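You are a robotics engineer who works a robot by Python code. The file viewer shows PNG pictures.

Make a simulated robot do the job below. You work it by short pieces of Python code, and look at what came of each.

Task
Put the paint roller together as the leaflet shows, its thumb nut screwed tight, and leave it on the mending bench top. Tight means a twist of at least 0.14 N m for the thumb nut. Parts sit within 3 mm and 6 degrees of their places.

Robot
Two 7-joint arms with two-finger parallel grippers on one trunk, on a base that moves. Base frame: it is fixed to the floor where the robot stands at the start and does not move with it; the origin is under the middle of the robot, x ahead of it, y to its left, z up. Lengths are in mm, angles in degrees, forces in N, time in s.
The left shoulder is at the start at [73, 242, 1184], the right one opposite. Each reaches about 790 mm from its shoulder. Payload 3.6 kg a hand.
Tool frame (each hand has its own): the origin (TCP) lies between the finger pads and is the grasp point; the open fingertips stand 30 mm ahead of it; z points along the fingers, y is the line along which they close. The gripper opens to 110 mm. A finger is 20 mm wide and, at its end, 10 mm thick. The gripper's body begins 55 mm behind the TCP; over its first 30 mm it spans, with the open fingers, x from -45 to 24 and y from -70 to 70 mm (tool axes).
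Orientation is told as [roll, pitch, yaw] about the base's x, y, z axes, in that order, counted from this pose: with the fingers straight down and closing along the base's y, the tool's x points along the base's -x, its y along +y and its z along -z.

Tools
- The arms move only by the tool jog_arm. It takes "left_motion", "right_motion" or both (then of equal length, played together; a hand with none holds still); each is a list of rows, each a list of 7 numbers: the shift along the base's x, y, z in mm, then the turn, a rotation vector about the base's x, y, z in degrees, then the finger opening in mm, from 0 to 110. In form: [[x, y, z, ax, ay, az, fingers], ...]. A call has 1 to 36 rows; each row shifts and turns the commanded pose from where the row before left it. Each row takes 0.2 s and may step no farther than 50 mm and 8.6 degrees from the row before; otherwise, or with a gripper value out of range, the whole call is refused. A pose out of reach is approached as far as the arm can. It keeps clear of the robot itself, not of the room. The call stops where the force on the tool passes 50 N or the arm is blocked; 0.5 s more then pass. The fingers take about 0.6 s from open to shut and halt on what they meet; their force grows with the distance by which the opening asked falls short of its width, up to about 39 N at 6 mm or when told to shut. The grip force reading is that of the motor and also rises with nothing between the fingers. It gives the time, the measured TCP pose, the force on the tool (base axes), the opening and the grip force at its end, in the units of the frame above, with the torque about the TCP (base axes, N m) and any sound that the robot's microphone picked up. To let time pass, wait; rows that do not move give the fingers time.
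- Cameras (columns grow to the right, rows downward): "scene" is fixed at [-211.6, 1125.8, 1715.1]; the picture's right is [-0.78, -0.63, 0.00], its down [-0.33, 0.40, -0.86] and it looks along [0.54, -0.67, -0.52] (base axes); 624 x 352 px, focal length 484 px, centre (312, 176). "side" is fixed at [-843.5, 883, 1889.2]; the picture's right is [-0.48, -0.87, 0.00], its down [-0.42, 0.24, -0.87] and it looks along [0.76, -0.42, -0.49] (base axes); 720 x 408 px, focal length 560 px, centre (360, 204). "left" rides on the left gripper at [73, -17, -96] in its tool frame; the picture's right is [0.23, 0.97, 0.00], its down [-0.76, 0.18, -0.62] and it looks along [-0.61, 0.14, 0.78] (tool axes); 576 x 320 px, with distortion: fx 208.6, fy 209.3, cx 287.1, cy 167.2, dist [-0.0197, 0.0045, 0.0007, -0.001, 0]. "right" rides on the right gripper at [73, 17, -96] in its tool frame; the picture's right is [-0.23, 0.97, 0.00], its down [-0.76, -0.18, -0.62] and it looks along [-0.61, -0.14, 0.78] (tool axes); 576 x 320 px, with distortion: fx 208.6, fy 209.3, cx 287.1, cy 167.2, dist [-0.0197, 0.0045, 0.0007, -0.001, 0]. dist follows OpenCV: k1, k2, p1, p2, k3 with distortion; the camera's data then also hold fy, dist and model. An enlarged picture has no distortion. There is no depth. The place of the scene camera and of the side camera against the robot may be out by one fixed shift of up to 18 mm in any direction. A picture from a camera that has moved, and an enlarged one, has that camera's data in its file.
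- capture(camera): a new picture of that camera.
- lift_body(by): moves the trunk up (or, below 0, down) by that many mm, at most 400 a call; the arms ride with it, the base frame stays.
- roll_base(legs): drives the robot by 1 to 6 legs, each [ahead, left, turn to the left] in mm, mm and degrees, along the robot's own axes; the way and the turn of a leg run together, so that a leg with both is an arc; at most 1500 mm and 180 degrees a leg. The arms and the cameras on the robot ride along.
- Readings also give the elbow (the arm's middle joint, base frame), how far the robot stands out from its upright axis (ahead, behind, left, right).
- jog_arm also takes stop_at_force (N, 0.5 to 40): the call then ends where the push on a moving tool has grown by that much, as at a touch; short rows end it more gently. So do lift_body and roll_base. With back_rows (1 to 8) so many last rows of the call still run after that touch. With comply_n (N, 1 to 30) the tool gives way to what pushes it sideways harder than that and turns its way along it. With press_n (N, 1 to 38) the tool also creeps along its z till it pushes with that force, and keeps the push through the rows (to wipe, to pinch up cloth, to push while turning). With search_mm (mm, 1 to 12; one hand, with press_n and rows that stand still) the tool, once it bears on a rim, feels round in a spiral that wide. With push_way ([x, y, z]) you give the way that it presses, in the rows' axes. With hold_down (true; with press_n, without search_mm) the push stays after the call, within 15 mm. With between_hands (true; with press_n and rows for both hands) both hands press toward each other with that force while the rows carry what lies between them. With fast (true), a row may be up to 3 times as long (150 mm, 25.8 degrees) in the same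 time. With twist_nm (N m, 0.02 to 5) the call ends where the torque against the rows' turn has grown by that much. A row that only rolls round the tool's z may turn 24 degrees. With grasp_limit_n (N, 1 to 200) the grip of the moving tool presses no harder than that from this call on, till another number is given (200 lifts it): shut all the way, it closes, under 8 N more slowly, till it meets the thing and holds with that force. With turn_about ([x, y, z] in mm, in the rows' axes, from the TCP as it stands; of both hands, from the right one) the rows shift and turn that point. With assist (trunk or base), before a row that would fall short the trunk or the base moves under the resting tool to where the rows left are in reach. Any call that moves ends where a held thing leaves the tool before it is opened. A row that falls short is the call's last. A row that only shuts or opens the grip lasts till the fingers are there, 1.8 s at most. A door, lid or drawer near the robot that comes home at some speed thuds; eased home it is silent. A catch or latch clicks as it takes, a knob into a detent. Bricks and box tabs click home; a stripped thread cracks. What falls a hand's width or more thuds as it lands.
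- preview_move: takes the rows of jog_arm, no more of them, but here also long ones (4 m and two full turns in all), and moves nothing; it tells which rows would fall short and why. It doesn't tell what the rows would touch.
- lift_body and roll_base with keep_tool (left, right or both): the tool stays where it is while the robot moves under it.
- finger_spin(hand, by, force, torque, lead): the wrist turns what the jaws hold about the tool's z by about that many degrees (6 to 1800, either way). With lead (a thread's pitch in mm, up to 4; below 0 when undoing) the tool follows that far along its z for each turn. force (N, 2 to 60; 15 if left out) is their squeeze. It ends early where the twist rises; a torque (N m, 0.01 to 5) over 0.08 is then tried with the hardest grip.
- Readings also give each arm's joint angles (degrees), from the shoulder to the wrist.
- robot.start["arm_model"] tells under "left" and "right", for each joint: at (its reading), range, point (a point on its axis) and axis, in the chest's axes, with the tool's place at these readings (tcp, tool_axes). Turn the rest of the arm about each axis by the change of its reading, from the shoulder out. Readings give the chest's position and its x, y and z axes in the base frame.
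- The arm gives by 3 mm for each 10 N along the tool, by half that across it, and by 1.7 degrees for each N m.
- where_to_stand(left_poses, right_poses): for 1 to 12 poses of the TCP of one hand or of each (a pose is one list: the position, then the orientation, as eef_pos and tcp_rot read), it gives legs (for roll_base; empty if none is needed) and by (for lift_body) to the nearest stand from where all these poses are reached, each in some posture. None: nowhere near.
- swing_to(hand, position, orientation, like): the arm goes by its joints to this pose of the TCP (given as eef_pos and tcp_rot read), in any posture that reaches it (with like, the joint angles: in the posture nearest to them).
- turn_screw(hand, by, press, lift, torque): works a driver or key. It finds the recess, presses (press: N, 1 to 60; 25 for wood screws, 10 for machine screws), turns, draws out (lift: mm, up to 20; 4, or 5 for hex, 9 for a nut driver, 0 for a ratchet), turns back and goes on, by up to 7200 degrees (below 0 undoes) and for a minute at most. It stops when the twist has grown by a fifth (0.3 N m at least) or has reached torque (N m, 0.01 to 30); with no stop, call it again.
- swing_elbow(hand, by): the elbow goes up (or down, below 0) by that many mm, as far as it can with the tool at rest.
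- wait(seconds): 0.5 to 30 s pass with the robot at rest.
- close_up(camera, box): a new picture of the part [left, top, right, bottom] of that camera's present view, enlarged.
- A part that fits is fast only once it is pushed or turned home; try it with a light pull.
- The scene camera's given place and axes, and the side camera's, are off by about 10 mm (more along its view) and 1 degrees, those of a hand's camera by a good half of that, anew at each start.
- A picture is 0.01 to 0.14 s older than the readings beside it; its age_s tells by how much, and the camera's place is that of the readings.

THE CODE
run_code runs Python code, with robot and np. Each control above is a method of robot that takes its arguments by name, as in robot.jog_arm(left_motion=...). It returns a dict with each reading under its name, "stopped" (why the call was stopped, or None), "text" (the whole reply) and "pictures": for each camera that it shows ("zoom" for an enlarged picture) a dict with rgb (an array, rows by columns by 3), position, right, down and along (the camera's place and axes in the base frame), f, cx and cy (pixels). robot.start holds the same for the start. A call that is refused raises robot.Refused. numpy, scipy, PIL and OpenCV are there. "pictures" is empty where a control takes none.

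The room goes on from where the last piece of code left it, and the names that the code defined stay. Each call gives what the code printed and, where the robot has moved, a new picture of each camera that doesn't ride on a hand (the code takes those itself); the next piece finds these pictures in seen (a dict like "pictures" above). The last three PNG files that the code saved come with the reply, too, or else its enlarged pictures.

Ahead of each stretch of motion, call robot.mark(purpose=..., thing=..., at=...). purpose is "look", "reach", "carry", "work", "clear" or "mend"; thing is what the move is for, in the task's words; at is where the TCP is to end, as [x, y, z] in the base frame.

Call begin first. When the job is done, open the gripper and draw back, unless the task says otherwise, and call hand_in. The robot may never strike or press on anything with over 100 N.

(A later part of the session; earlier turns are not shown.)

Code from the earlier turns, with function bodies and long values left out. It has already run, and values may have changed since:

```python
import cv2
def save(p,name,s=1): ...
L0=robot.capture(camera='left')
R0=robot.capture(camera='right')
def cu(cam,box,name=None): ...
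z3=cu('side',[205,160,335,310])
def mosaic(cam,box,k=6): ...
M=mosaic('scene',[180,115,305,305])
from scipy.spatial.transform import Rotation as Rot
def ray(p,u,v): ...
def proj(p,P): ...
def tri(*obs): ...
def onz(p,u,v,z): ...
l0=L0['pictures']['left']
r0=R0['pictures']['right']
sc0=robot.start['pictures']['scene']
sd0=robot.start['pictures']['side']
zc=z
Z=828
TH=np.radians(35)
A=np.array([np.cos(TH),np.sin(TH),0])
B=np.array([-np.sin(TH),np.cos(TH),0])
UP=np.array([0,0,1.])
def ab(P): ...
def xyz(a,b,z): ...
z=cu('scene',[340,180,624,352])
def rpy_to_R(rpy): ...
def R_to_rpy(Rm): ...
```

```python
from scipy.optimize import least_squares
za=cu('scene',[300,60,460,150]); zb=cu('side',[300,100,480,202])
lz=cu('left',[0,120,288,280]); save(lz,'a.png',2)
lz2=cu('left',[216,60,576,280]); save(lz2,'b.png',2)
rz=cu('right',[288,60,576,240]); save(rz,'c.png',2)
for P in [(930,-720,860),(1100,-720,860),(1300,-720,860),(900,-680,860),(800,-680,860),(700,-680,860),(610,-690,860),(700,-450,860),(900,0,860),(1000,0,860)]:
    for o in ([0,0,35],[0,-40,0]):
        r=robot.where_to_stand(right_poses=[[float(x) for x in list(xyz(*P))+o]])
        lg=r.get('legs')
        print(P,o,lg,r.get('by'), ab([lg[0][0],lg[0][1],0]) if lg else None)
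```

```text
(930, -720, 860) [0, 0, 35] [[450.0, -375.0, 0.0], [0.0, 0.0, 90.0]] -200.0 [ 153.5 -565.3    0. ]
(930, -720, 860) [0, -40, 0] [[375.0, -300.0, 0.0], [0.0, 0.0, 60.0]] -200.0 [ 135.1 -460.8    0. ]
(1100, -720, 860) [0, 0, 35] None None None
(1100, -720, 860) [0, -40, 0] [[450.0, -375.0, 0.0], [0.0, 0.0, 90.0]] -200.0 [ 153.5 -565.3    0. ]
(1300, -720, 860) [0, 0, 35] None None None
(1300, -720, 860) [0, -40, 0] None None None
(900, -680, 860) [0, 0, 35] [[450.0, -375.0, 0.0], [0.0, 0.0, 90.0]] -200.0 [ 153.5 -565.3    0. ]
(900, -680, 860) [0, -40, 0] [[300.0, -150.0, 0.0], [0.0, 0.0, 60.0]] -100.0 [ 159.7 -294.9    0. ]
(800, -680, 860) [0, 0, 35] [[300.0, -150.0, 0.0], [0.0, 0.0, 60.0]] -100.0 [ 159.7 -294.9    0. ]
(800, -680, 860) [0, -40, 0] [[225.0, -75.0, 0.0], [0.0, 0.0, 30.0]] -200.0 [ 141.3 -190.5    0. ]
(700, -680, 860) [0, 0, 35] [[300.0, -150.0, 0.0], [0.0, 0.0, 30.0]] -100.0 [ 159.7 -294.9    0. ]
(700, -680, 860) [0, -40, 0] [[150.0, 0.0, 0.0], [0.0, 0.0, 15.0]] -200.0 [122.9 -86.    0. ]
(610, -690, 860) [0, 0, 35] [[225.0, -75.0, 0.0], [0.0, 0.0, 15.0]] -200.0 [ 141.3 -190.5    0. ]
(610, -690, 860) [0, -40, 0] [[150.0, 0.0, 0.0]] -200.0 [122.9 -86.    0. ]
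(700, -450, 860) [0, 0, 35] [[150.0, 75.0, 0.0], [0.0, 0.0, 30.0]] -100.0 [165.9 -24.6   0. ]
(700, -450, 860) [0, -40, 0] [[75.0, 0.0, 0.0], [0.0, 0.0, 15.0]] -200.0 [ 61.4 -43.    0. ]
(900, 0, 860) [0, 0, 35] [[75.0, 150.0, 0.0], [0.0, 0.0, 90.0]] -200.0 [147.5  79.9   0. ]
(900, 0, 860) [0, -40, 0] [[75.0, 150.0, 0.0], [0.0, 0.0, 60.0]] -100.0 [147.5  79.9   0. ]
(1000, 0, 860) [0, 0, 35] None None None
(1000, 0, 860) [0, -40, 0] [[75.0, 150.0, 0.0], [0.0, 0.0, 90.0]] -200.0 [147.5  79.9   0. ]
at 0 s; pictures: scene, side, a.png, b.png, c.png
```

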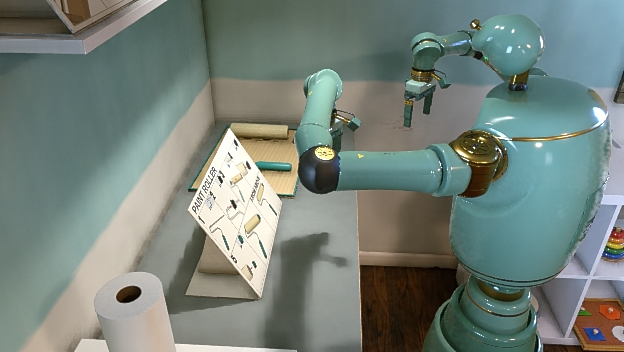

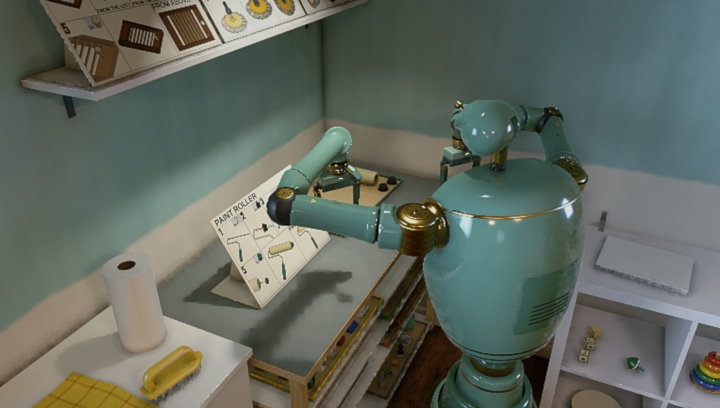

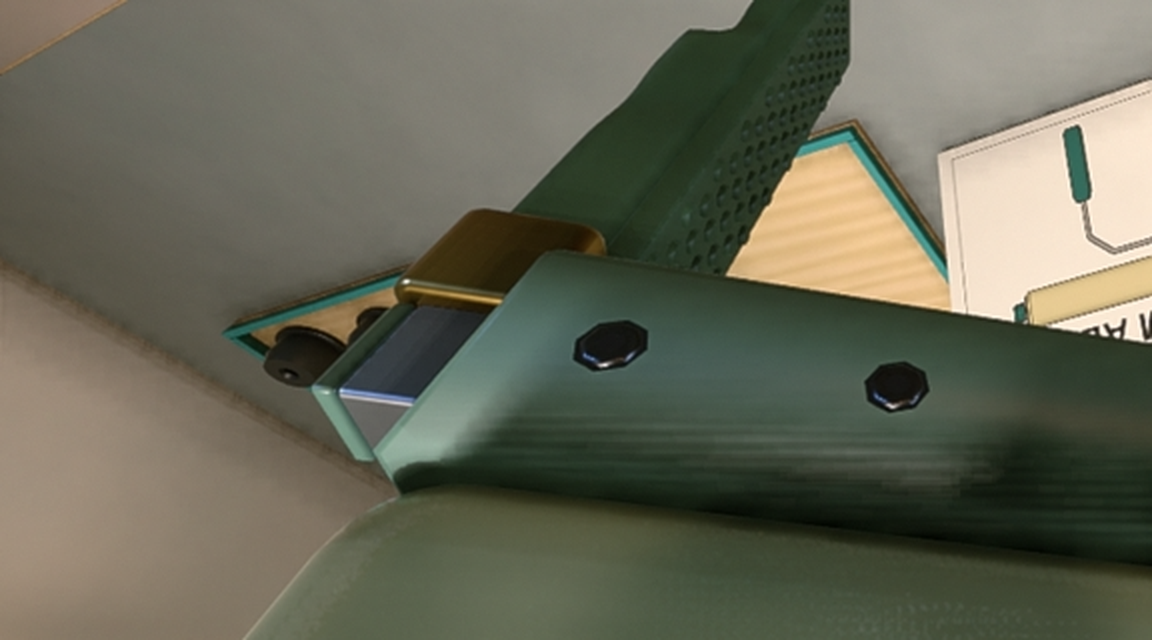

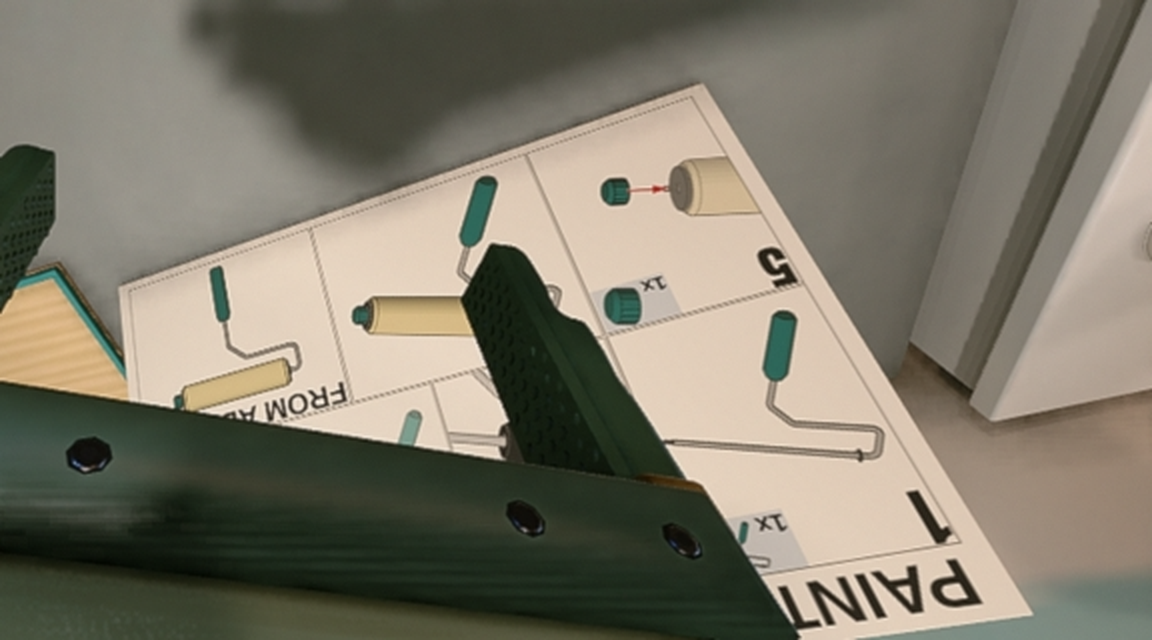

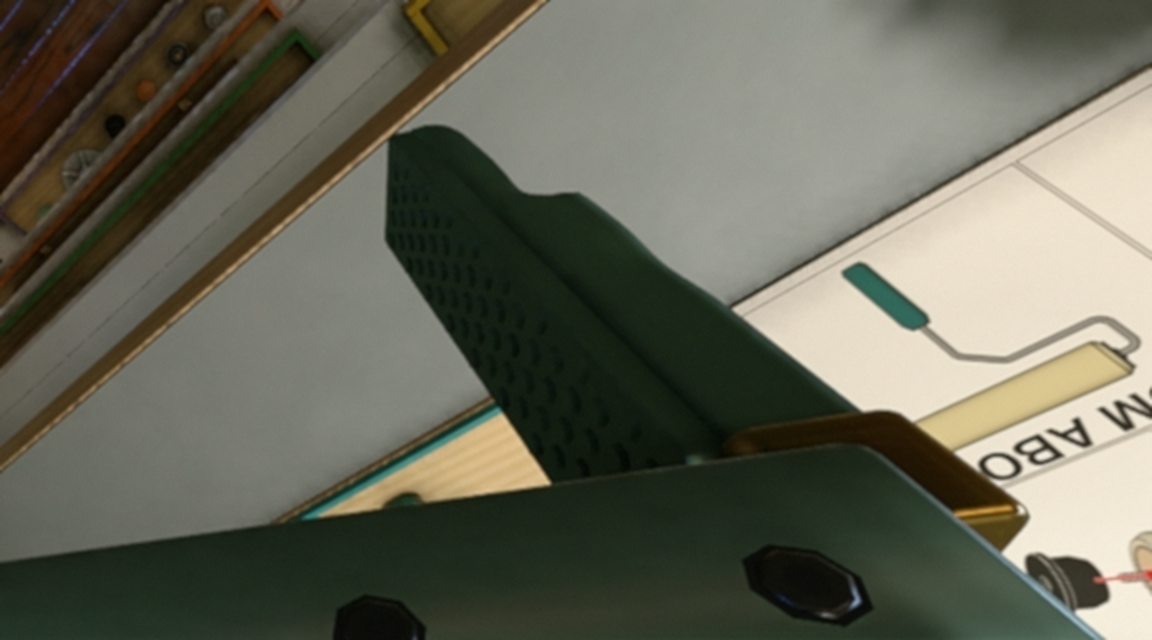

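```python
def adj(p,x):
    q=dict(p); Rm=Rot.from_rotvec(np.radians(x[3:6])).as_matrix()
    q['position']=np.array(p['position'])+x[:3]
    for k in ('right','down','along'): q[k]=Rm@np.array(p[k])
    return q
obs={ # name: list of (cam, pic, u, v)
 'TL':[('sc',M,50,572),('sd',z3,393/2,334/2),('l',lz2,1034/2,614/2)],
 'BL':[('sc',M,486,1100),('sd',z3,678/2,809/2),('l',lz2,700/2,84/2)],
 'BR':[('sc',M,613,526),('sd',z3,1051/2,431/2),('l',lz2,119/2,287/2)],
 'TR':[('sc',M,297,80),('sd',z3,831/2,26/2)],
 'trayN':[('sc',M,687,478),('sd',z3,1132/2,413/2),('l',lz,852/2,131/2)],
 'trayF':[('sd',zc,1221/2,340/2),('l',lz,223/2,335/2)],
 'cap2top':[('sd',zc,1071/2,315/2),('l',lz,288/2,374/2)],
 'lh_end':[('sc',M,579,601),('sd',z3,977/2,478/2),('l',lz2,216/2,268/2),('r',rz,853/2,268/2)],
 'lh2_end':[('sc',M,516,855),('sd',z3,801/2,647/2),('l',lz2,487/2,181/2)],
 'lh1_end':[('sc',M,290,807),('sd',z3,564/2,549/2),('l',lz2,785/2,315/2)],
 'nut5':[('sc',M,446,897),('sd',z3,703/2,657/2),('l',lz2,615/2,191/2)],
 'foot':[('sc',M,32,1081),('sd',z3,395/2,716/2)],
}
known=[('sc',za,958/2,417/2,[395.1,-196.4,1063.5]),('sc',za,1002/2,429/2,[375.1,-196.4,1063.5]),('sc',za,807/2,516/2,[395.1,-76.6,1063.5]),('sc',za,852/2,528/2,[375.1,-76.6,1063.5]),
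       ('sc',za,420/2,502/2,[372.5-7,240.4-2,1177+9]),('sc',za,1132/2,180/2,[312.1-7,-124.5+2,1189.5+9]),('sd',zb,450/2,614/2,[372.5-7,240.4-2,1177+9])]
names=list(obs); cams=['sc','sd','l','r']
P0=np.array([tri(*[(p,u,v) for c,p,u,v in obs[n]])[0] for n in names])
def res(x):
    cx={c:x[6*i:6*i+6] for i,c in enumerate(cams)}; P=x[24:].reshape(-1,3); r=[]
    for n,Pt in zip(names,P):
        for c,p,u,v in obs[n]: r+=list((proj(adj(p,cx[c]),Pt)-[u,v])/1.5)
    for i,(c,p,u,v,Pt) in enumerate(known): r+=list((proj(adj(p,cx[c]),Pt)-[u,v])/(1.5 if i<4 else 6))
    for c in cams:
        s=(14,0.8) if c in('sc','sd') else (3.5,0.4)
        r+=list(cx[c][:3]/s[0])+list(cx[c][3:]/s[1])
    g=dict(zip(names,P))
    r+=[(g['BL'][2]-g['BR'][2])/1,(g['TL'][2]-g['TR'][2])/1,(g['trayN'][2]-g['trayF'][2])/1,(g['foot'][2]-g['BL'][2])/3,(g['trayN'][2]-g['BL'][2]-10)/4,(g['cap2top'][2]-g['trayF'][2]-18)/5]
    return np.array(r)
s=least_squares(res,np.r_[np.zeros(24),P0.ravel()])
CX={c:s.x[6*i:6*i+6] for i,c in enumerate(cams)}; print(CX, s.cost)
for n,Pt in zip(names,s.x[24:].reshape(-1,3)): print(n,Pt,ab(Pt))
```

```text
{'sc': array([ -6.91,  -4.05, -19.35,   0.2 ,   0.69,   0.04]), 'sd': array([ -5.54,  -0.51, -10.2 ,   0.3 ,   0.18,   0.57]), 'l': array([-5.23, -1.14,  5.73, -0.31,  0.1 , -0.3 ]), 'r': array([-0.16, -2.9 , -3.1 , -0.52,  0.23, -0.19])} 19.31735373568592
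TL [ 545.15  612.18 1063.12] [ 797.7  188.8 1063.1]
BL [422.11 525.45 802.25] [647.2 188.3 802.2]
BR [661.51 182.69 802.51] [ 646.7 -229.8  802.5]
TR [ 782.51  270.52 1063.14] [ 796.2 -227.2 1063.1]
trayN [648.95 135.29 813.54] [ 609.2 -261.4  813.5]
trayF [ 914.67 -275.44  813.49] [ 591.3 -750.3  813.5]
cap2top [ 919.99 -222.43  833.01] [ 626.  -709.9  833. ]
lh_end [617.46 256.34 815.38] [ 652.8 -144.2  815.4]
lh2_end [506.96 418.24 815.98] [655.2  51.8 816. ]
lh1_end [498.7  549.65 934.33] [723.8 164.2 934.3]
nut5 [484.35 482.91 848.36] [673.7 117.8 848.4]
foot [576.33 638.18 801.65] [838.2 192.2 801.7]
at 0 s; pictures: none, as the robot has not moved
```

```python
Z=801
f=lambda c,p,u,v,z: ab(onz(adj(p,CX[c]),u,v,z))
print('edge',f('sc',sc0,361,350,Z),f('sc',sc0,358,200,Z),f('l',l0,0,138,Z),f('l',l0,234,0,Z),f('r',r0,225,223.5,Z),f('r',r0,487,0,Z))
print('wall',f('r',r0,165,51,0),f('r',r0,256,121.5,0),f('l',l0,131,60,0),f('sc',sc0,365,266,0),f('sc',sc0,455,268,0), f('sc',sc0,216,121,Z))
print('shelf',f('r',r0,172.5,46,0),f('r',r0,193,0,0),f('sd',sd0,578,290,750),f('sd',sd0,720,335,750),f('sd',sd0,590,225,750))
print('tray back',f('sc',M,48,443,813.5),f('sc',M,285,60,813.5))
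print('handle',f('sc',M,450,297,Z+20),f('sc',M,668,315,Z+20))
print('sleeve',f('sc',M,300,92,Z+34),f('sc',M,650,105,Z+34), f('sd',zc,866/2,335/2,Z+34))
print('caps',f('sd',zc,957/2,465/2,Z+7),f('sd',zc,1071/2,378/2,Z+7))
print('nut',f('sc',M,300,68,Z+22))
print('tip?',f('sd',zc,72/2,360/2,Z+20))
def pose(P,o): return [float(x) for x in list(xyz(*P))+list(o)]
for nuty in (0,35,-30,60):
  r=robot.where_to_stand(right_poses=[pose((626,-710,850),(0,0,0)),pose((800,-650,850),(0,0,35)),pose((920,-690,850),(0,0,nuty))],left_poses=[pose((730,-440,850),(0,-40,35))])
  lg=r.get('legs'); print(lg,r.get('by'), ab([lg[0][0],lg[0][1],0]) if lg else None)
r=robot.where_to_stand(right_poses=[pose((626,-710,850),(0,0,0)),pose((800,-650,850),(0,0,35))],left_poses=[pose((730,-440,850),(0,-40,35))])
lg=r.get('legs'); print(lg,r.get('by'), ab([lg[0][0],lg[0][1],0]) if lg else None)
```

```text
edge [400.3 323.8 801. ] [ 401.7 -267.6  801. ] [ 413.4 -670.7  801. ] [405.  -85.2 801. ] [ 391.2 -804.6  801. ] [395.7 -87.5 801. ]
wall [-163.7 -850.3    0. ] [ 418.2 -855.9    0. ] [ 343.8 -856.6    0. ] [ 315.1 -844.2    0. ] [-144.7 -865.9    0. ] [1006.9 -820.1  801. ]
shelf [-143.9 -802.8    0. ] [-149.8 -564.3    0. ] [-171.3 -390.4  750. ] [-569.2 -354.2  750. ] [-155.  -829.5  750. ]
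tray back [ 965.5 -268.5  813.5] [ 942.2 -759.8  813.5]
handle [ 768.9 -432.9  821. ] [ 637.2 -422.9  821. ]
sleeve [ 909.9 -668.5  835. ] [ 675.7 -669.3  835. ] [ 677.  -665.1  835. ]
caps [ 635.7 -644.7  808. ] [ 627.7 -715.   808. ]
nut [ 924.1 -728.8  823. ]
tip? [ 907.2 -563.1  821. ]
None None None
None None None
None None None
None None None
[[450.0, -375.0, 0.0], [0.0, 0.0, 60.0]] 0.0 [ 153.5 -565.3    0. ]
at 0 s; pictures: scene, side
```

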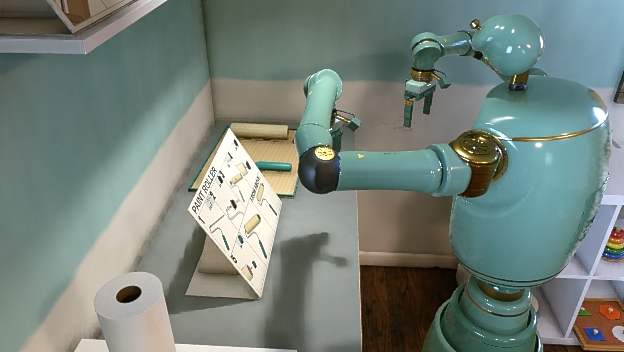

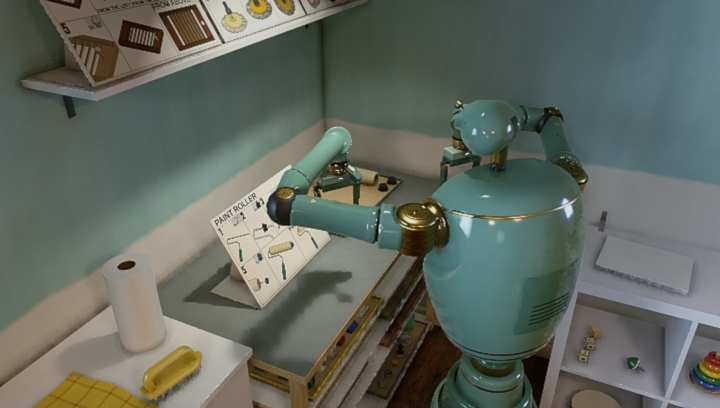

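```python
AM=robot.start['arm_model']
def fk(h,q):
    m=AM[h]; Rm=np.eye(3); t=np.zeros(3); pts=[]; axs=[]
    for i in range(7):
        p=np.array(m['point'][i]); ax=np.array(m['axis'][i]); ax=ax/np.linalg.norm(ax)
        pts.append(Rm@p+t); axs.append(Rm@ax)
        th=np.radians(q[i]-m['at'][i]); K=np.array([[0,-ax[2],ax[1]],[ax[2],0,-ax[0]],[-ax[1],ax[0],0]])
        Ri=np.eye(3)+np.sin(th)*K+(1-np.cos(th))*K@K
        t=Rm@(p-Ri@p)+t; Rm=Rm@Ri
    return Rm@np.array(m['tcp'])+t, Rm@np.array(m['tool_axes']).T, np.array(pts), np.array(axs)
def chest_for(a,b,phi,dz=0,fw=51.5,pitch=8.5):
    Rz=Rot.from_euler('z',35+phi,degrees=True).as_matrix()
    return xyz(a,b,1186.9+dz)+Rz@[fw,0,0], Rz@Rot.from_euler('y',pitch,degrees=True).as_matrix()
def ik(h,ch,P,Rm,q0,it=60):
    c,Rc=ch; Pt=Rc.T@(np.array(P)-c); Rt=Rc.T@Rm; q=np.array(q0,float); rg=np.array(AM[h]['range'])
    for k in range(it):
        p,r,pts,axs=fk(h,q)
        e=np.r_[(Pt-p)/300,Rot.from_matrix(Rt@r.T).as_rotvec()]
        if np.linalg.norm(e)<2e-3: break
        J=np.vstack([np.cross(axs,p-pts).T/300,axs.T])
        mar=np.minimum(q-rg[:,0],rg[:,1]-q); w=np.clip(mar/25,0.02,1)
        dq=w*(J.T@np.linalg.solve((J*w)@J.T+2e-3*np.eye(6),e))
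        dq*=min(1,0.4/np.abs(dq).max()); q=np.clip(q+np.degrees(dq),rg[:,0]+1,rg[:,1]-1)
    return q,np.linalg.norm(e)<1e-2,Rc@pts[3]+c
def Rzx(z,x):
    z=np.array(z,float); z/=np.linalg.norm(z); x=np.array(x,float); x=x-(x@z)*z; x/=np.linalg.norm(x); return np.c_[x,np.cross(z,x),z]
def hd(d): d=np.radians(d); return np.cos(d)*A+np.sin(d)*B
def Rt(yaw,tilt):  # fingers lean toward bench direction yaw by tilt from straight down; camera on the near/under side
    t=np.radians(tilt); return Rzx(np.sin(t)*hd(yaw)-np.cos(t)*UP,-np.cos(t)*hd(yaw)-np.sin(t)*UP)
def RR(ax,deg): return Rot.from_rotvec(np.radians(deg)*np.array(ax,float)/np.linalg.norm(ax)).as_matrix()
def chain(h,ch,poses,q0,verbose=True):
    q=np.array(q0,float); c,Rc=ch; p,r,_,_=fk(h,q); p=Rc@p+c; r=Rc@r; ok_all=True
    for n,P,Rm in poses:
        rv=Rot.from_matrix(Rm@r.T).as_rotvec(); N=int(max(2,np.linalg.norm(P-p)/50,np.degrees(np.linalg.norm(rv))/10)); bad=0
        for k in range(1,N+1):
            q,ok,el=ik(h,ch,p+(P-p)*k/N,Rot.from_rotvec(rv*k/N).as_matrix()@r,q,25); bad+=not ok
        p,r=P,Rm; ok_all&=bad==0
        if verbose: print(f'{h[0]} {n:8s}',ok,bad,q.round(0),'elbow',ab(el).round(0))
    return ok_all
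qL=robot.start['left_joint angles']; qR=robot.start['right_joint angles']
def plan(a,b,phi,X,hdir,ryaw):
    ch=chest_for(a,b,phi); print('--- stand',a,b,phi)
    H=xyz(a,b,1040)+hd(phi)*430
    Rr=RR(hd(phi),90)@Rt(phi,0); Rl=RR(hd(phi),-90)@Rt(phi,0)
    Rr=RR(hd(phi+90),45)@Rr; Rl=RR(hd(phi+90),-45)@Rl
    Rh=RR(UP,hdir)@RR(A,-90)@Rt(0,35)
    chain('right',ch,[('cap2',xyz(627,-712,843),Rt(-10,0)),('hand',H,Rr),('cap1',xyz(620,-645,840),Rt(0,40)),('tip',xyz(*X,1130),Rt(ryaw,40)),('bottom',xyz(*X,870),Rt(ryaw,40)),
      ('sleeve',xyz(780,-667,850),Rt(0,10)),('slv top',xyz(*X,1230),Rt(ryaw,100)),('slv bot',xyz(*X,960),Rt(ryaw,100)),('cap2b',xyz(520,-560,850),Rt(10,0)),('tip',xyz(*X,1130),Rt(20,0))],qR)
    chain('left',ch,[('hand',H,Rl),('put',xyz(520,-560,850),Rt(-40,0)),('handle',xyz(740,-431,835),Rt(0,35)),('hold',xyz(*X,950)-170*hd(hdir),Rh)],qL)
print((RR(A,-90)@(-B)))
plan(145,-300,-10,(640,-400),-30,60)
plan(145,-380,0,(640,-400),-30,60)
```

```text
[ 0. -0.  1.]
--- stand 145 -300 -10
r cap2     True 0 [  87.   46. -101.   77. -118.   83. -171.] elbow [ 367. -791. 1133.]
r hand     True 0 [  49.   38.  -55.  110.  -62.   41. -125.] elbow [ 323. -754.  999.]
r cap1     False 1 [  77.   57. -101.  110. -163.   54. -123.] elbow [ 305. -824. 1107.]
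r tip      False 2 [ 129.   34. -113.  106.  -81.   43. -171.] elbow [ 399. -758. 1246.]
r bottom   True 4 [ 107.   19. -135.   97. -100.    9. -168.] elbow [ 455. -684. 1207.]
r sleeve   False 6 [  92.   17. -118.   38.  -90.   65. -171.] elbow [ 458. -670. 1139.]
r slv top  True 2 [  92.   45.  -79.  114. -120.   -3. -150.] elbow [ 372. -790. 1161.]
r slv bot  True 0 [  64.   38.  -90.   93. -129.  -35. -153.] elbow [ 357. -754. 1034.]
r cap2b    True 0 [  68.   46.  -80.  114. -148.  105. -166.] elbow [ 342. -787. 1067.]
r tip      False 1 [ 128.    8. -108.   77.  -90.  101. -171.] elbow [ 442. -614. 1331.]
l hand     True 0 [ 40.  31. -41. 110. 128. -52.  -1.] elbow [441.  39. 958.]
l put      False 1 [  76.  -22.  -90.   50.   99. -101.   78.] elbow [ 484. -261. 1076.]
l handle   True 0 [ 79.  -4. -99.  59.  64. -81. 111.] elbow [ 534. -172. 1078.]
l hold     True 0 [ 43.  57. -79. 126.  21.  14. 106.] elbow [ 413.  146. 1026.]
--- stand 145 -380 0
r cap2     True 0 [  84.   57.  -97.   95. -125.   85. -154.] elbow [ 403. -867. 1131.]
r hand     True 0 [  52.   39.  -58.  110.  -58.   38. -127.] elbow [ 403. -801. 1008.]
r cap1     False 2 [ 110.   45. -146.  121. -163.   61.  -80.] elbow [ 448. -831. 1206.]
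r tip      False 3 [ 130.   32. -111.  111.  -90.   46. -171.] elbow [ 459. -766. 1320.]
r bottom   True 0 [  96.   28. -119.  104. -136.   30. -147.] elbow [ 502. -746. 1156.]
r sleeve   True 0 [  99.   28. -126.   58.  -90.   60. -169.] elbow [ 502. -747. 1170.]
r slv top  True 0 [  77.   44.  -63.  123. -163.   19. -127.] elbow [ 447. -819. 1109.]
r slv bot  True 0 [  37.   35.  -59.  102. -163.  -15. -146.] elbow [ 360. -781.  956.]
r cap2b    True 2 [  69.   47.  -85.  122. -149.  104. -148.] elbow [ 420. -830. 1071.]
r tip      True 0 [ 116.   12.  -90.   80. -113.  119. -171.] elbow [ 512. -656. 1280.]
l hand     True 0 [ 40.  31. -41. 110. 128. -52.  -1.] elbow [378.   6. 958.]
l put      True 0 [ 79. -21. -97.  64. 104. -99.  78.] elbow [ 479. -277. 1086.]
l handle   True 0 [  82.   -4. -105.   62.   65.  -74.  106.] elbow [ 510. -187. 1090.]
l hold     True 0 [  90.   51. -131.  120.   40.   42.   83.] elbow [ 422.   92. 1133.]
at 0 s; pictures: none, as the robot has not moved
```

```python
def sols(h,ch,P,Rm,n=24,seed=0,branch=None):
    rng=np.random.default_rng(seed); rg=np.array(AM[h]['range']); out=[]
    for i in range(n):
        q0=np.array([rng.uniform(20,130),rng.uniform(0,70),rng.uniform(-130,-20),rng.uniform(50,120),rng.uniform(-150,150),rng.uniform(20,140)*(branch or rng.choice([-1,1])),rng.uniform(-150,150)])
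        q,ok,el=ik(h,ch,P,Rm,q0,40)
        if ok: out.append((np.minimum(q-rg[:,0],rg[:,1]-q).min(),q,ab(el)))
    return out
def best(h,ch,n,P,Rm,branch=-1):
    S=[s for s in sols(h,ch,P,Rm,branch=branch) if s[2][1]>-775 and np.sign(s[1][5])==branch]
    if not S: print(' ',h[0],n,'none'); return
    s=max(S,key=lambda s:s[0]); print(f'  {h[0]} {n:8s} n={len(S):2d} margin {s[0]:.0f}',s[1].round(0),s[2].round(0))
def plan2(a,b,phi,X,hdir,ryaw):
    ch=chest_for(a,b,phi); print('--- stand',a,b,phi)
    Rh=RR(UP,hdir)@RR(A,-90)@Rt(0,35)
    for n,P,Rm in [('cap2',xyz(627,-712,843),Rt(-10,0)),('cap1',xyz(620,-645,840),Rt(0,40)),('tip',xyz(*X,1130),Rt(ryaw,40)),('bottom',xyz(*X,870),Rt(ryaw,40)),
      ('sleeve',xyz(780,-667,850),Rt(0,10)),('slv top',xyz(*X,1230),Rt(ryaw,100)),('slv bot',xyz(*X,960),Rt(ryaw,100)),('cap2b',xyz(520,-450,850),Rt(10,0)),('tip',xyz(*X,1130),Rt(20,0))]: best('right',ch,n,P,Rm)
    for n,P,Rm in [('put',xyz(520,-450,850),Rt(-40,0)),('handle',xyz(740,-431,835),Rt(0,35)),('hold',xyz(*X,950)-170*hd(hdir),Rh)]: best('left',ch,n,P,Rm)
import time; t0=time.time()
plan2(150,-270,-10,(660,-380),-30,60)
plan2(150,-310,0,(660,-380),-30,60)
print(time.time()-t0)
```

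```text
--- stand 150 -270 -10
  r cap2     n=16 margin 63 [  67.   47.  -67.   75.  101. -101.   57.] [ 344. -761. 1073.]
  r cap1     n=10 margin 35 [ 15.  18.  -1. 109.  47. -88.  24.] [ 225. -624.  892.]
  r tip      n=14 margin 44 [ 90.  28. -61. 100. 113. -90.  25.] [ 437. -693. 1155.]
  r bottom   n=19 margin 51 [ 60.  28. -68.  93.  84. -64.   2.] [ 386. -682. 1015.]
  r sleeve   n=19 margin 9 [ 81.   9. -55.  11.  80. -82.  13.] [ 472. -596. 1108.]
  r slv top  n=17 margin 33 [ 79.  42. -63. 111. 122. -11. -34.] [ 381. -748. 1113.]
  r slv bot  n=15 margin 35 [ 27.  15. -26.  90. 129. -51. -73.] [ 286. -609.  904.]
  r cap2b    n=12 margin 30 [  57.   31.  -70.  114.  100. -124.   96.] [ 369. -695. 1007.]
  r tip      n=13 margin 20 [ 107.    8.  -77.   72.  144. -134.   85.] [ 478. -590. 1239.]
  l put      n=18 margin 16 [  74.   -7.  -89.   78.  100. -108.   90.] [ 523. -161. 1058.]
  l handle   n=16 margin 13 [ 74. -10. -89.  50.  56. -83. 106.] [ 518. -173. 1058.]
  l hold     n=17 margin 21 [  51.   55.  -86.  123. -138.  -16.  -77.] [ 441.  165. 1035.]
--- stand 150 -310 0
  r cap2     n= 6 margin 14 [  45.   -9.   43.   91.   26. -146.   22.] [ 425. -523.  948.]
  r cap1     n= 6 margin 25 [  4.  37.  -6. 119.  45. -81.  46.] [ 228. -736.  930.]
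  r tip      n=14 margin 35 [  73.   26.  -38.  109.  110. -115.   44.] [ 491. -671. 1081.]
  r bottom   n=17 margin 41 [ 38.  25. -39. 103.  74. -84.   8.] [ 384. -665.  942.]
  r sleeve   n=17 margin 54 [ 83.  39. -90.  56. 104. -77.  41.] [ 473. -723. 1114.]
  r slv top  n= 8 margin 23 [ 44.   7.  -7. 121.  87. -71.   2.] [ 424. -589.  949.]
  r slv bot  n=14 margin 40 [ 18.  20. -21. 100. 124. -42. -73.] [ 298. -646.  896.]
  r cap2b    n=12 margin 23 [  52.   36.  -66.  121.  100. -127.  108.] [ 413. -716.  998.]
  r tip      n=11 margin 17 [ 107.   18.  -78.   82.  147. -134.   96.] [ 522. -621. 1238.]
  l put      n=18 margin 11 [  74.  -12.  -92.   77.  100. -107.   84.] [ 493. -162. 1061.]
  l handle   n=16 margin 5 [ 74. -18. -92.  42.  56. -76.  97.] [ 482. -194. 1065.]
  l hold     n=18 margin 27 [ 27.  42. -52. 117. 133. -34.  16.] [318. 122. 955.]
9.31301760673523
at 0 s; pictures: none, as the robot has not moved
```

```python
print('towel top',ab(tri((adj(sc0,CX['sc']),128,295),(adj(sd0,CX['sd']),126,266))[0]))
S={}
def upd(r,show=True):
    global S
    S=r
    if show:
        print('t',r['time'],'stopped:',r['stopped'])
        for h in ('left','right'):
            print(h[0],ab(r[h+'_eef_pos']),'rot',r[h+'_tcp_rot'],'F',r[h+'_contact_force'],'T',r[h+'_torque'],'gap',r[h+'_finger_gap'],'grip',r[h+'_gripper_force'],'\n   q',np.round(r[h+'_joint angles']),'elb',ab(r[h+'_elbow']))
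        x,y,hh=r['robot x, y, heading']; print('base',ab([x,y,0])[:2],'phi',round(hh-35,1),'out',r['stands out'],'chest',ab(r['chest position']))
        extra=[l for l in r['text'].split('\n') if not any(l.startswith(k) for k in ('time','left_','right_','trunk travel','robot x','stands out','chest '))]
        if extra: print('\n'.join(extra))
    return r
robot.mark(purpose='reach',thing='end cap',at=[float(v) for v in xyz(518,-456,1093)])
r=upd(robot.roll_base(legs=[[150,-55,28]]))
```

```text
towel top [ 817.8  469.7 1083.9]
t 2.6 stopped: None
l [ 596.3   97.  1081.8] rot [0.0, 0.1, 28.0] F [-0.3, 0.0, -0.6] T [0.03, 0.02, -0.02] gap 109.9 grip 0.1 
   q [ 106.   56.  -82.  113.  144. -126.  103.] elb [ 448.5  341.5 1210.7]
r [ 488.5 -292.3 1094.3] rot [0.0, 0.1, 27.9] F [-0.7, 0.5, 0.5] T [-0.02, 0.0, 0.01] gap 109.8 grip 0.1 
   q [ 112.   40.  -85.  122. -114.  118. -137.] elb [ 389.6 -562.6 1244.6]
base [ 127.2 -105.2] phi -7.0 out [499.0, 303.0, 550.0, 484.0] chest [ 176.3 -111.4 1186.3]
at 3 s; pictures: scene, side
```

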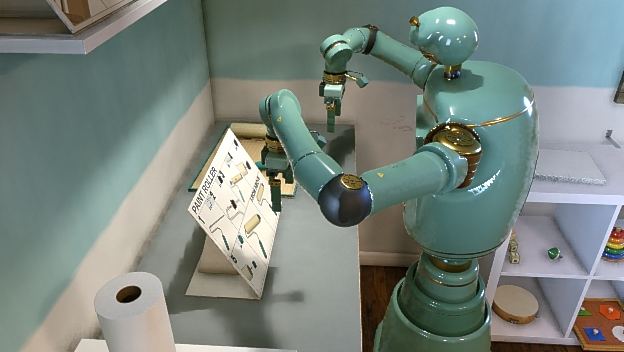

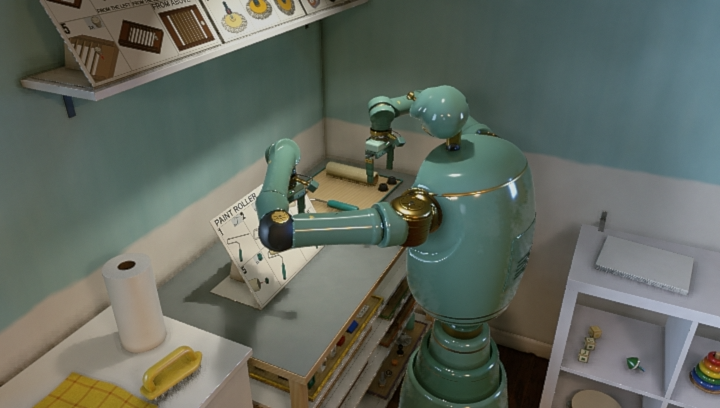

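```python
def cap(cam): return robot.capture(camera=cam)['pictures'][cam]
def full(cam,k=3):
    # undistorted, enlarged whole view of a hand camera
    return mosaic(cam,[0,0,576,320],k)
r1=cap('right'); l1=cap('left'); r1z=cu('right',[144,110,432,270]); l1z=cu('left',[0,110,288,270])
sd1=cu('side',[300,150,420,218]); save(sd1,'c.png',2)
save(r1,'r1.png',2)
def drive_to(a,b,**kw):
    x,y,hh=S['robot x, y, heading']; d=xyz(a,b,0)-[x,y,0]; d=RR(UP,-hh)@d
    return upd(robot.roll_base(legs=[[float(d[0]),float(d[1]),0.]],**kw))
r=drive_to(150,-275)
r2=cap('right'); l2=cap('left'); save(r2,'r2.png',2)
```

```text
t 4.4 stopped: None
l [ 618.2  -74.6 1081.2] rot [0.0, -0.1, 28.2] F [-0.1, -0.5, -0.2] T [0.01, 0.01, 0.0] gap 109.9 grip 0.0 
   q [ 106.   56.  -82.  113.  144. -126.  103.] elb [ 472.2  172.8 1212.8]
r [ 513.4 -463.  1093.2] rot [0.0, 0.1, 28.2] F [0.0, 0.0, -0.1] T [-0.01, 0.03, 0.01] gap 109.8 grip 0.0 
   q [ 112.   40.  -85.  122. -114.  118. -137.] elb [ 416.1 -730.6 1243.1]
base [ 143.8 -274.5] phi -6.7 out [500.0, 314.0, 549.0, 485.0] chest [ 198.7 -284.  1186.1]
at 4 s; pictures: scene, side, c.png, r1.png, r2.png
```

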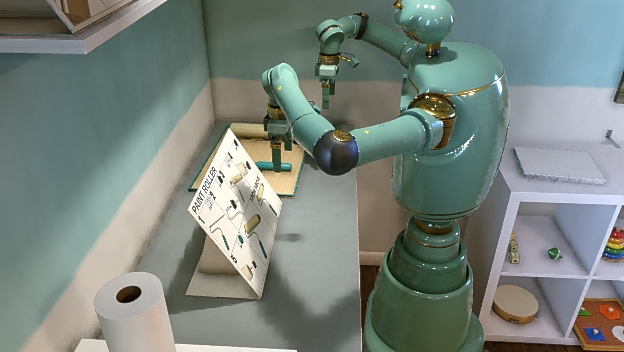

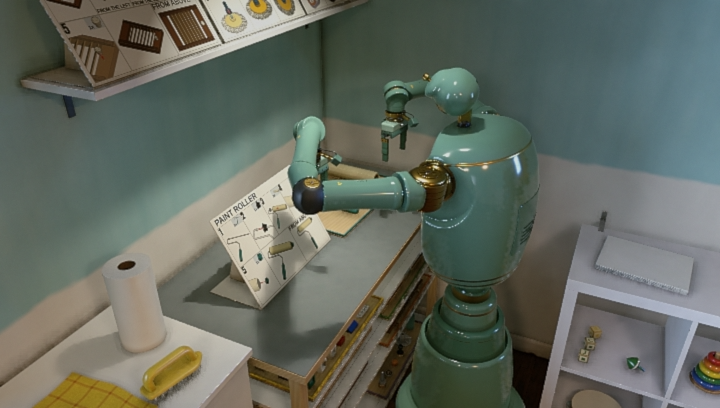

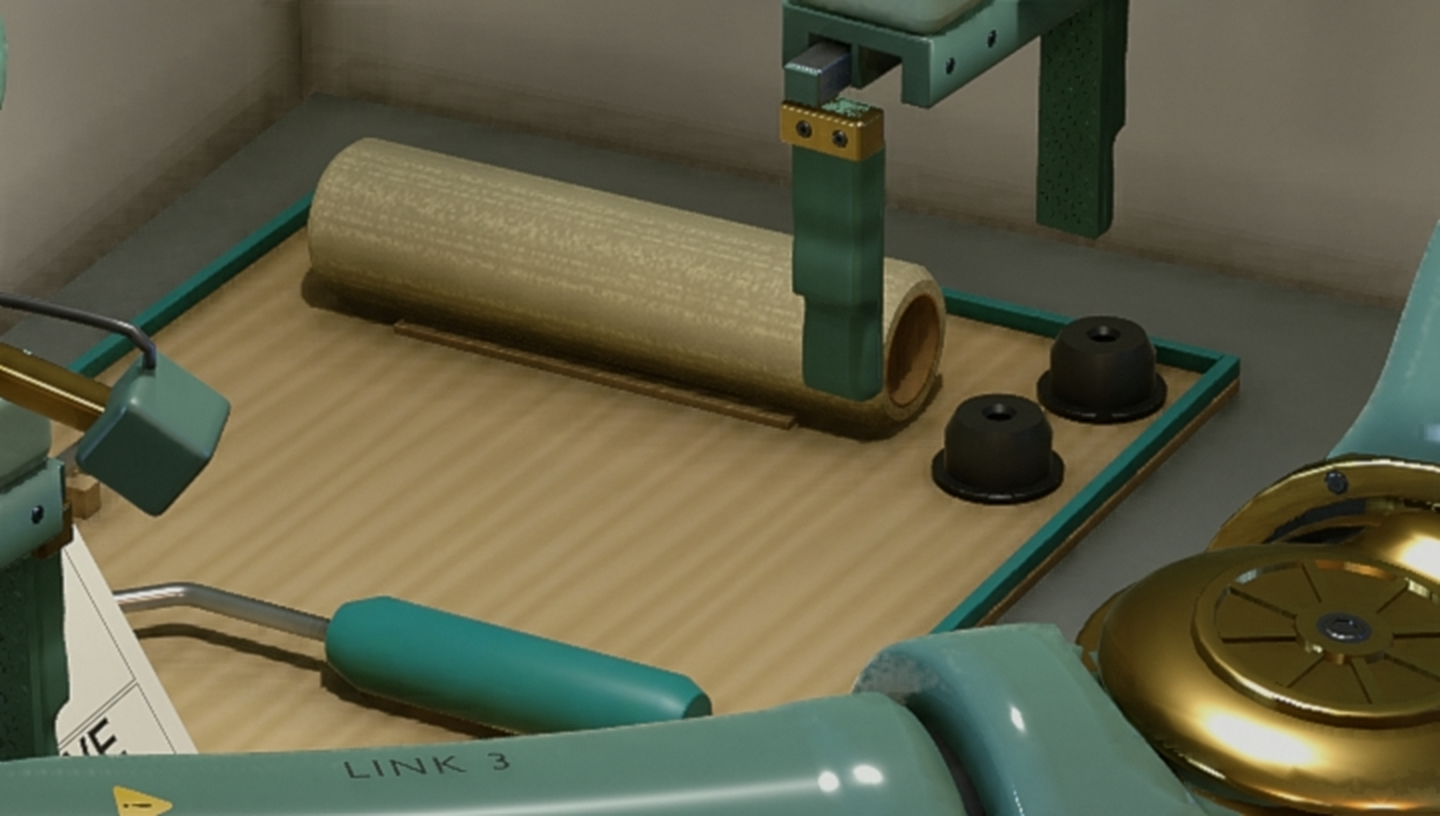

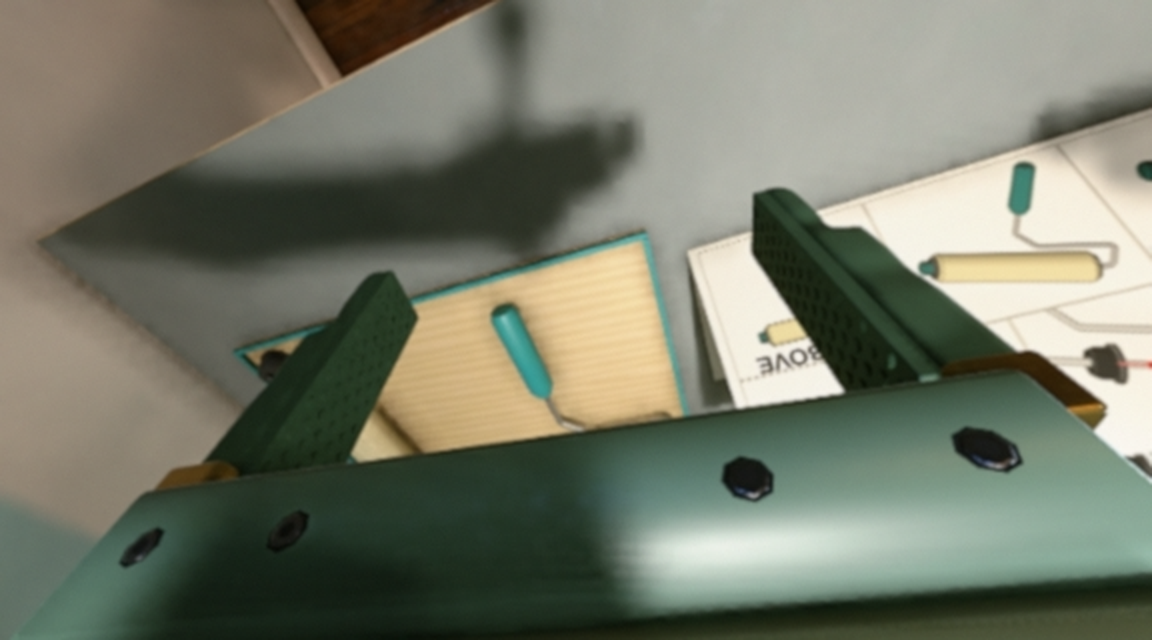

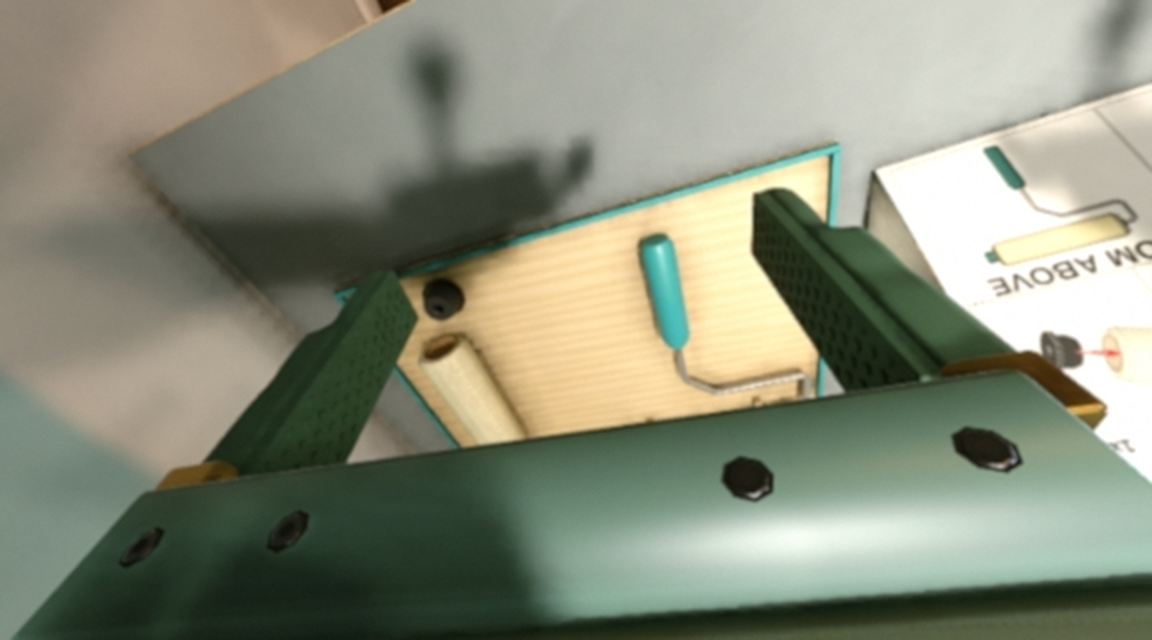

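```python
r2a=cu('right',[150,110,294,190]); save(r2a,'a.png',2)
r2b=cu('right',[306,60,486,160]); save(r2b,'b.png',2)
save(r1z,'c.png',2)
print({k:v for k,v in r2a.items() if k!='rgb'})
def TCP(h,r=None):
    r=r or S; return np.array(r[h+'_eef_pos'],float), rpy_to_R(r[h+'_tcp_rot'])
P,Rm=TCP('right')
for sx in (10,-10):
    print(proj(r2a,P+Rm@[sx,-54.9,30])*2, proj(r2b,P+Rm@[sx,54.9,30])*2)
print(Rm.T@(r2a['position']-P), Rm.T@np.c_[r2a['right'],r2a['down'],r2a['along']])
```

```text
{'position': array([ 615. , -104.2, 1189.6]), 'right': array([-0.26,  0.97,  0.  ]), 'down': array([0.76, 0.2 , 0.62]), 'along': array([ 0.6 ,  0.16, -0.78]), 'f': 828.5, 'cx': 548.3, 'cy': 229.0, 'age_s': 0.053}
[465.64 244.07] [391.68 301.23]
[561.32 419.58] [389.58 472.35]
[ 72.    16.5  -96.27] [[-0.23 -0.76 -0.61]
 [ 0.97 -0.18 -0.14]
 [-0.   -0.62  0.78]]
at 4 s; pictures: a.png, b.png, c.png
```

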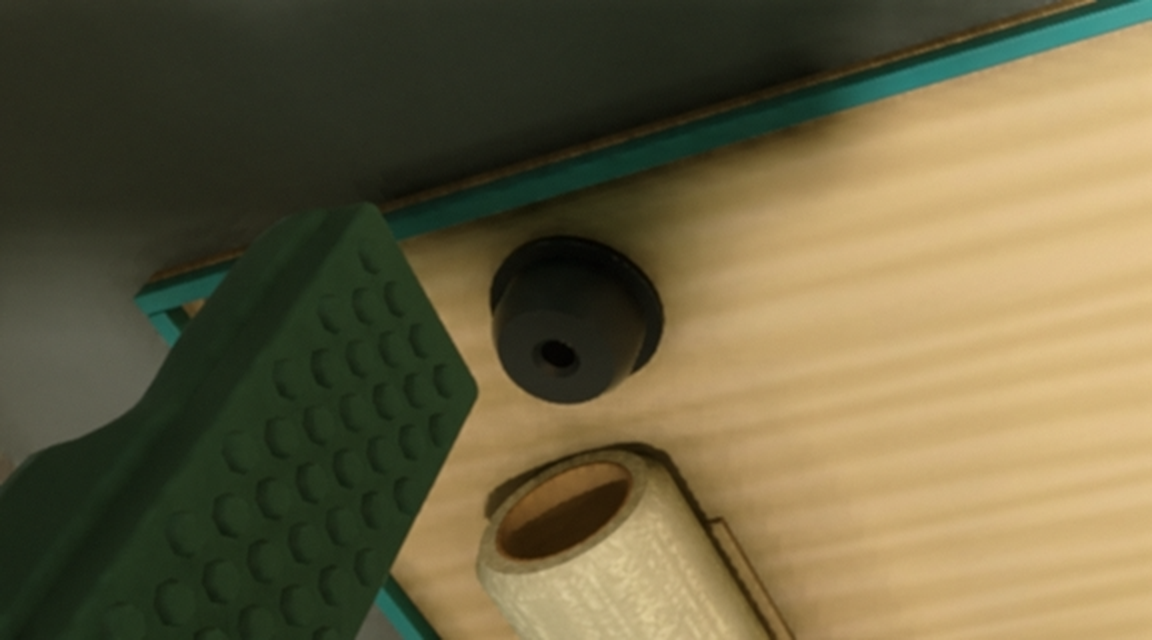

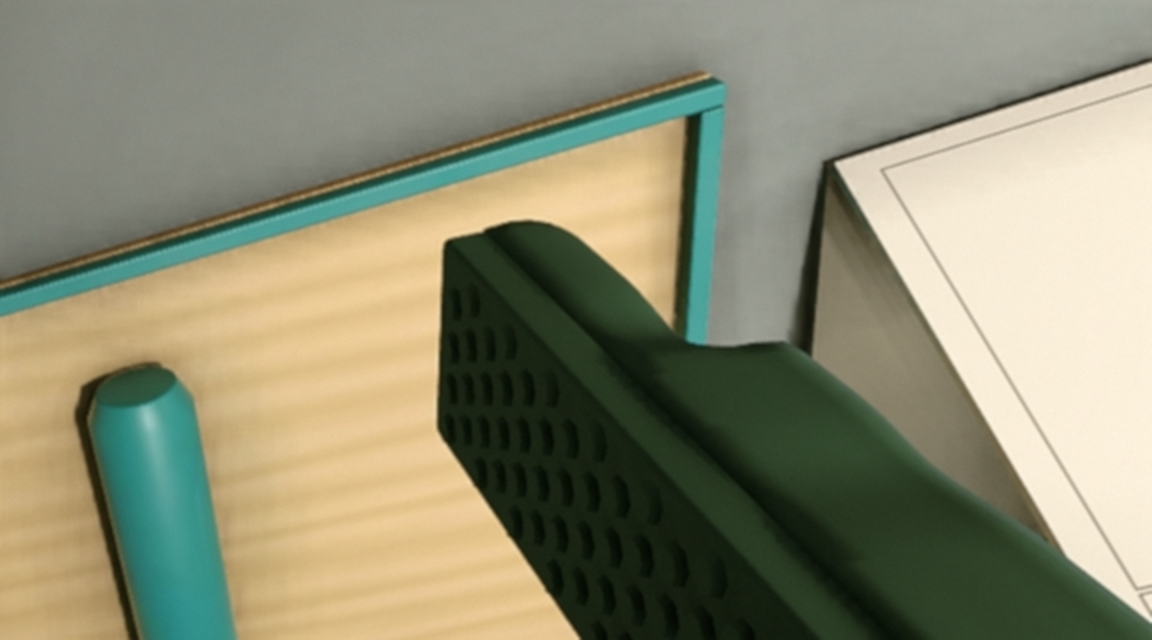

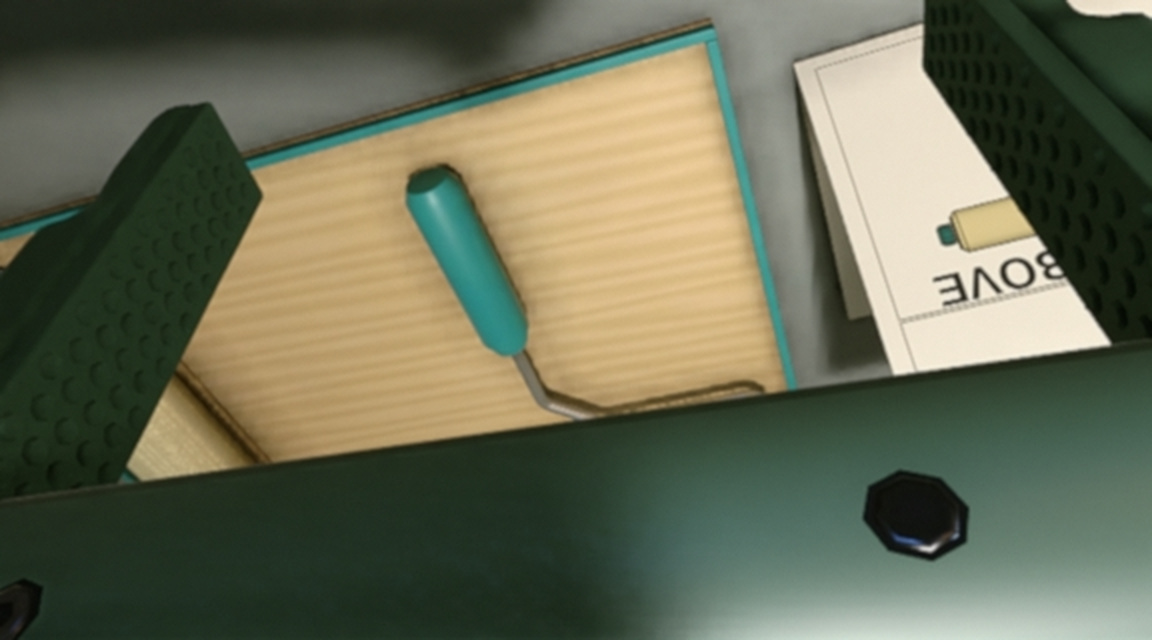

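```python
st=robot.start
for p,h,rr in((r0,'right',st),(r2,'right',S),(r2a,'right',S),(l0,'left',st),(l2,'left',S)):
    P,Rm=TCP(h,rr); print(h,Rm.T@(p['position']-P), (Rm.T@np.c_[p['right'],p['down'],p['along']]).round(4).tolist())
l2a=cu('left',[130,90,310,190]); save(l2a,'a.png',2)
l2b=cu('left',[306,110,450,190]); save(l2b,'b.png',2)
save(l1z,'c.png',2)
S2=S
```

```text
right [ 70.8  18.4 -98. ] [[-0.2267, -0.7624, -0.6061], [0.9739, -0.1764, -0.1425], [0.0018, -0.6226, 0.7825]]
right [ 72.    16.5  -96.27] [[-0.2262, -0.7611, -0.608], [0.9741, -0.1778, -0.1399], [-0.0016, -0.6238, 0.7815]]
right [ 72.    16.5  -96.27] [[-0.2262, -0.7611, -0.608], [0.9741, -0.1778, -0.1399], [-0.0016, -0.6238, 0.7815]]
left [ 73.13 -18.07 -94.4 ] [[0.2276, -0.7619, -0.6063], [0.9737, 0.1774, 0.1426], [-0.0011, -0.6229, 0.7823]]
left [ 71.91 -18.88 -96.83] [[0.2281, -0.7621, -0.6059], [0.9736, 0.1786, 0.1418], [0.0002, -0.6223, 0.7828]]
at 4 s; pictures: a.png, b.png, c.png
```

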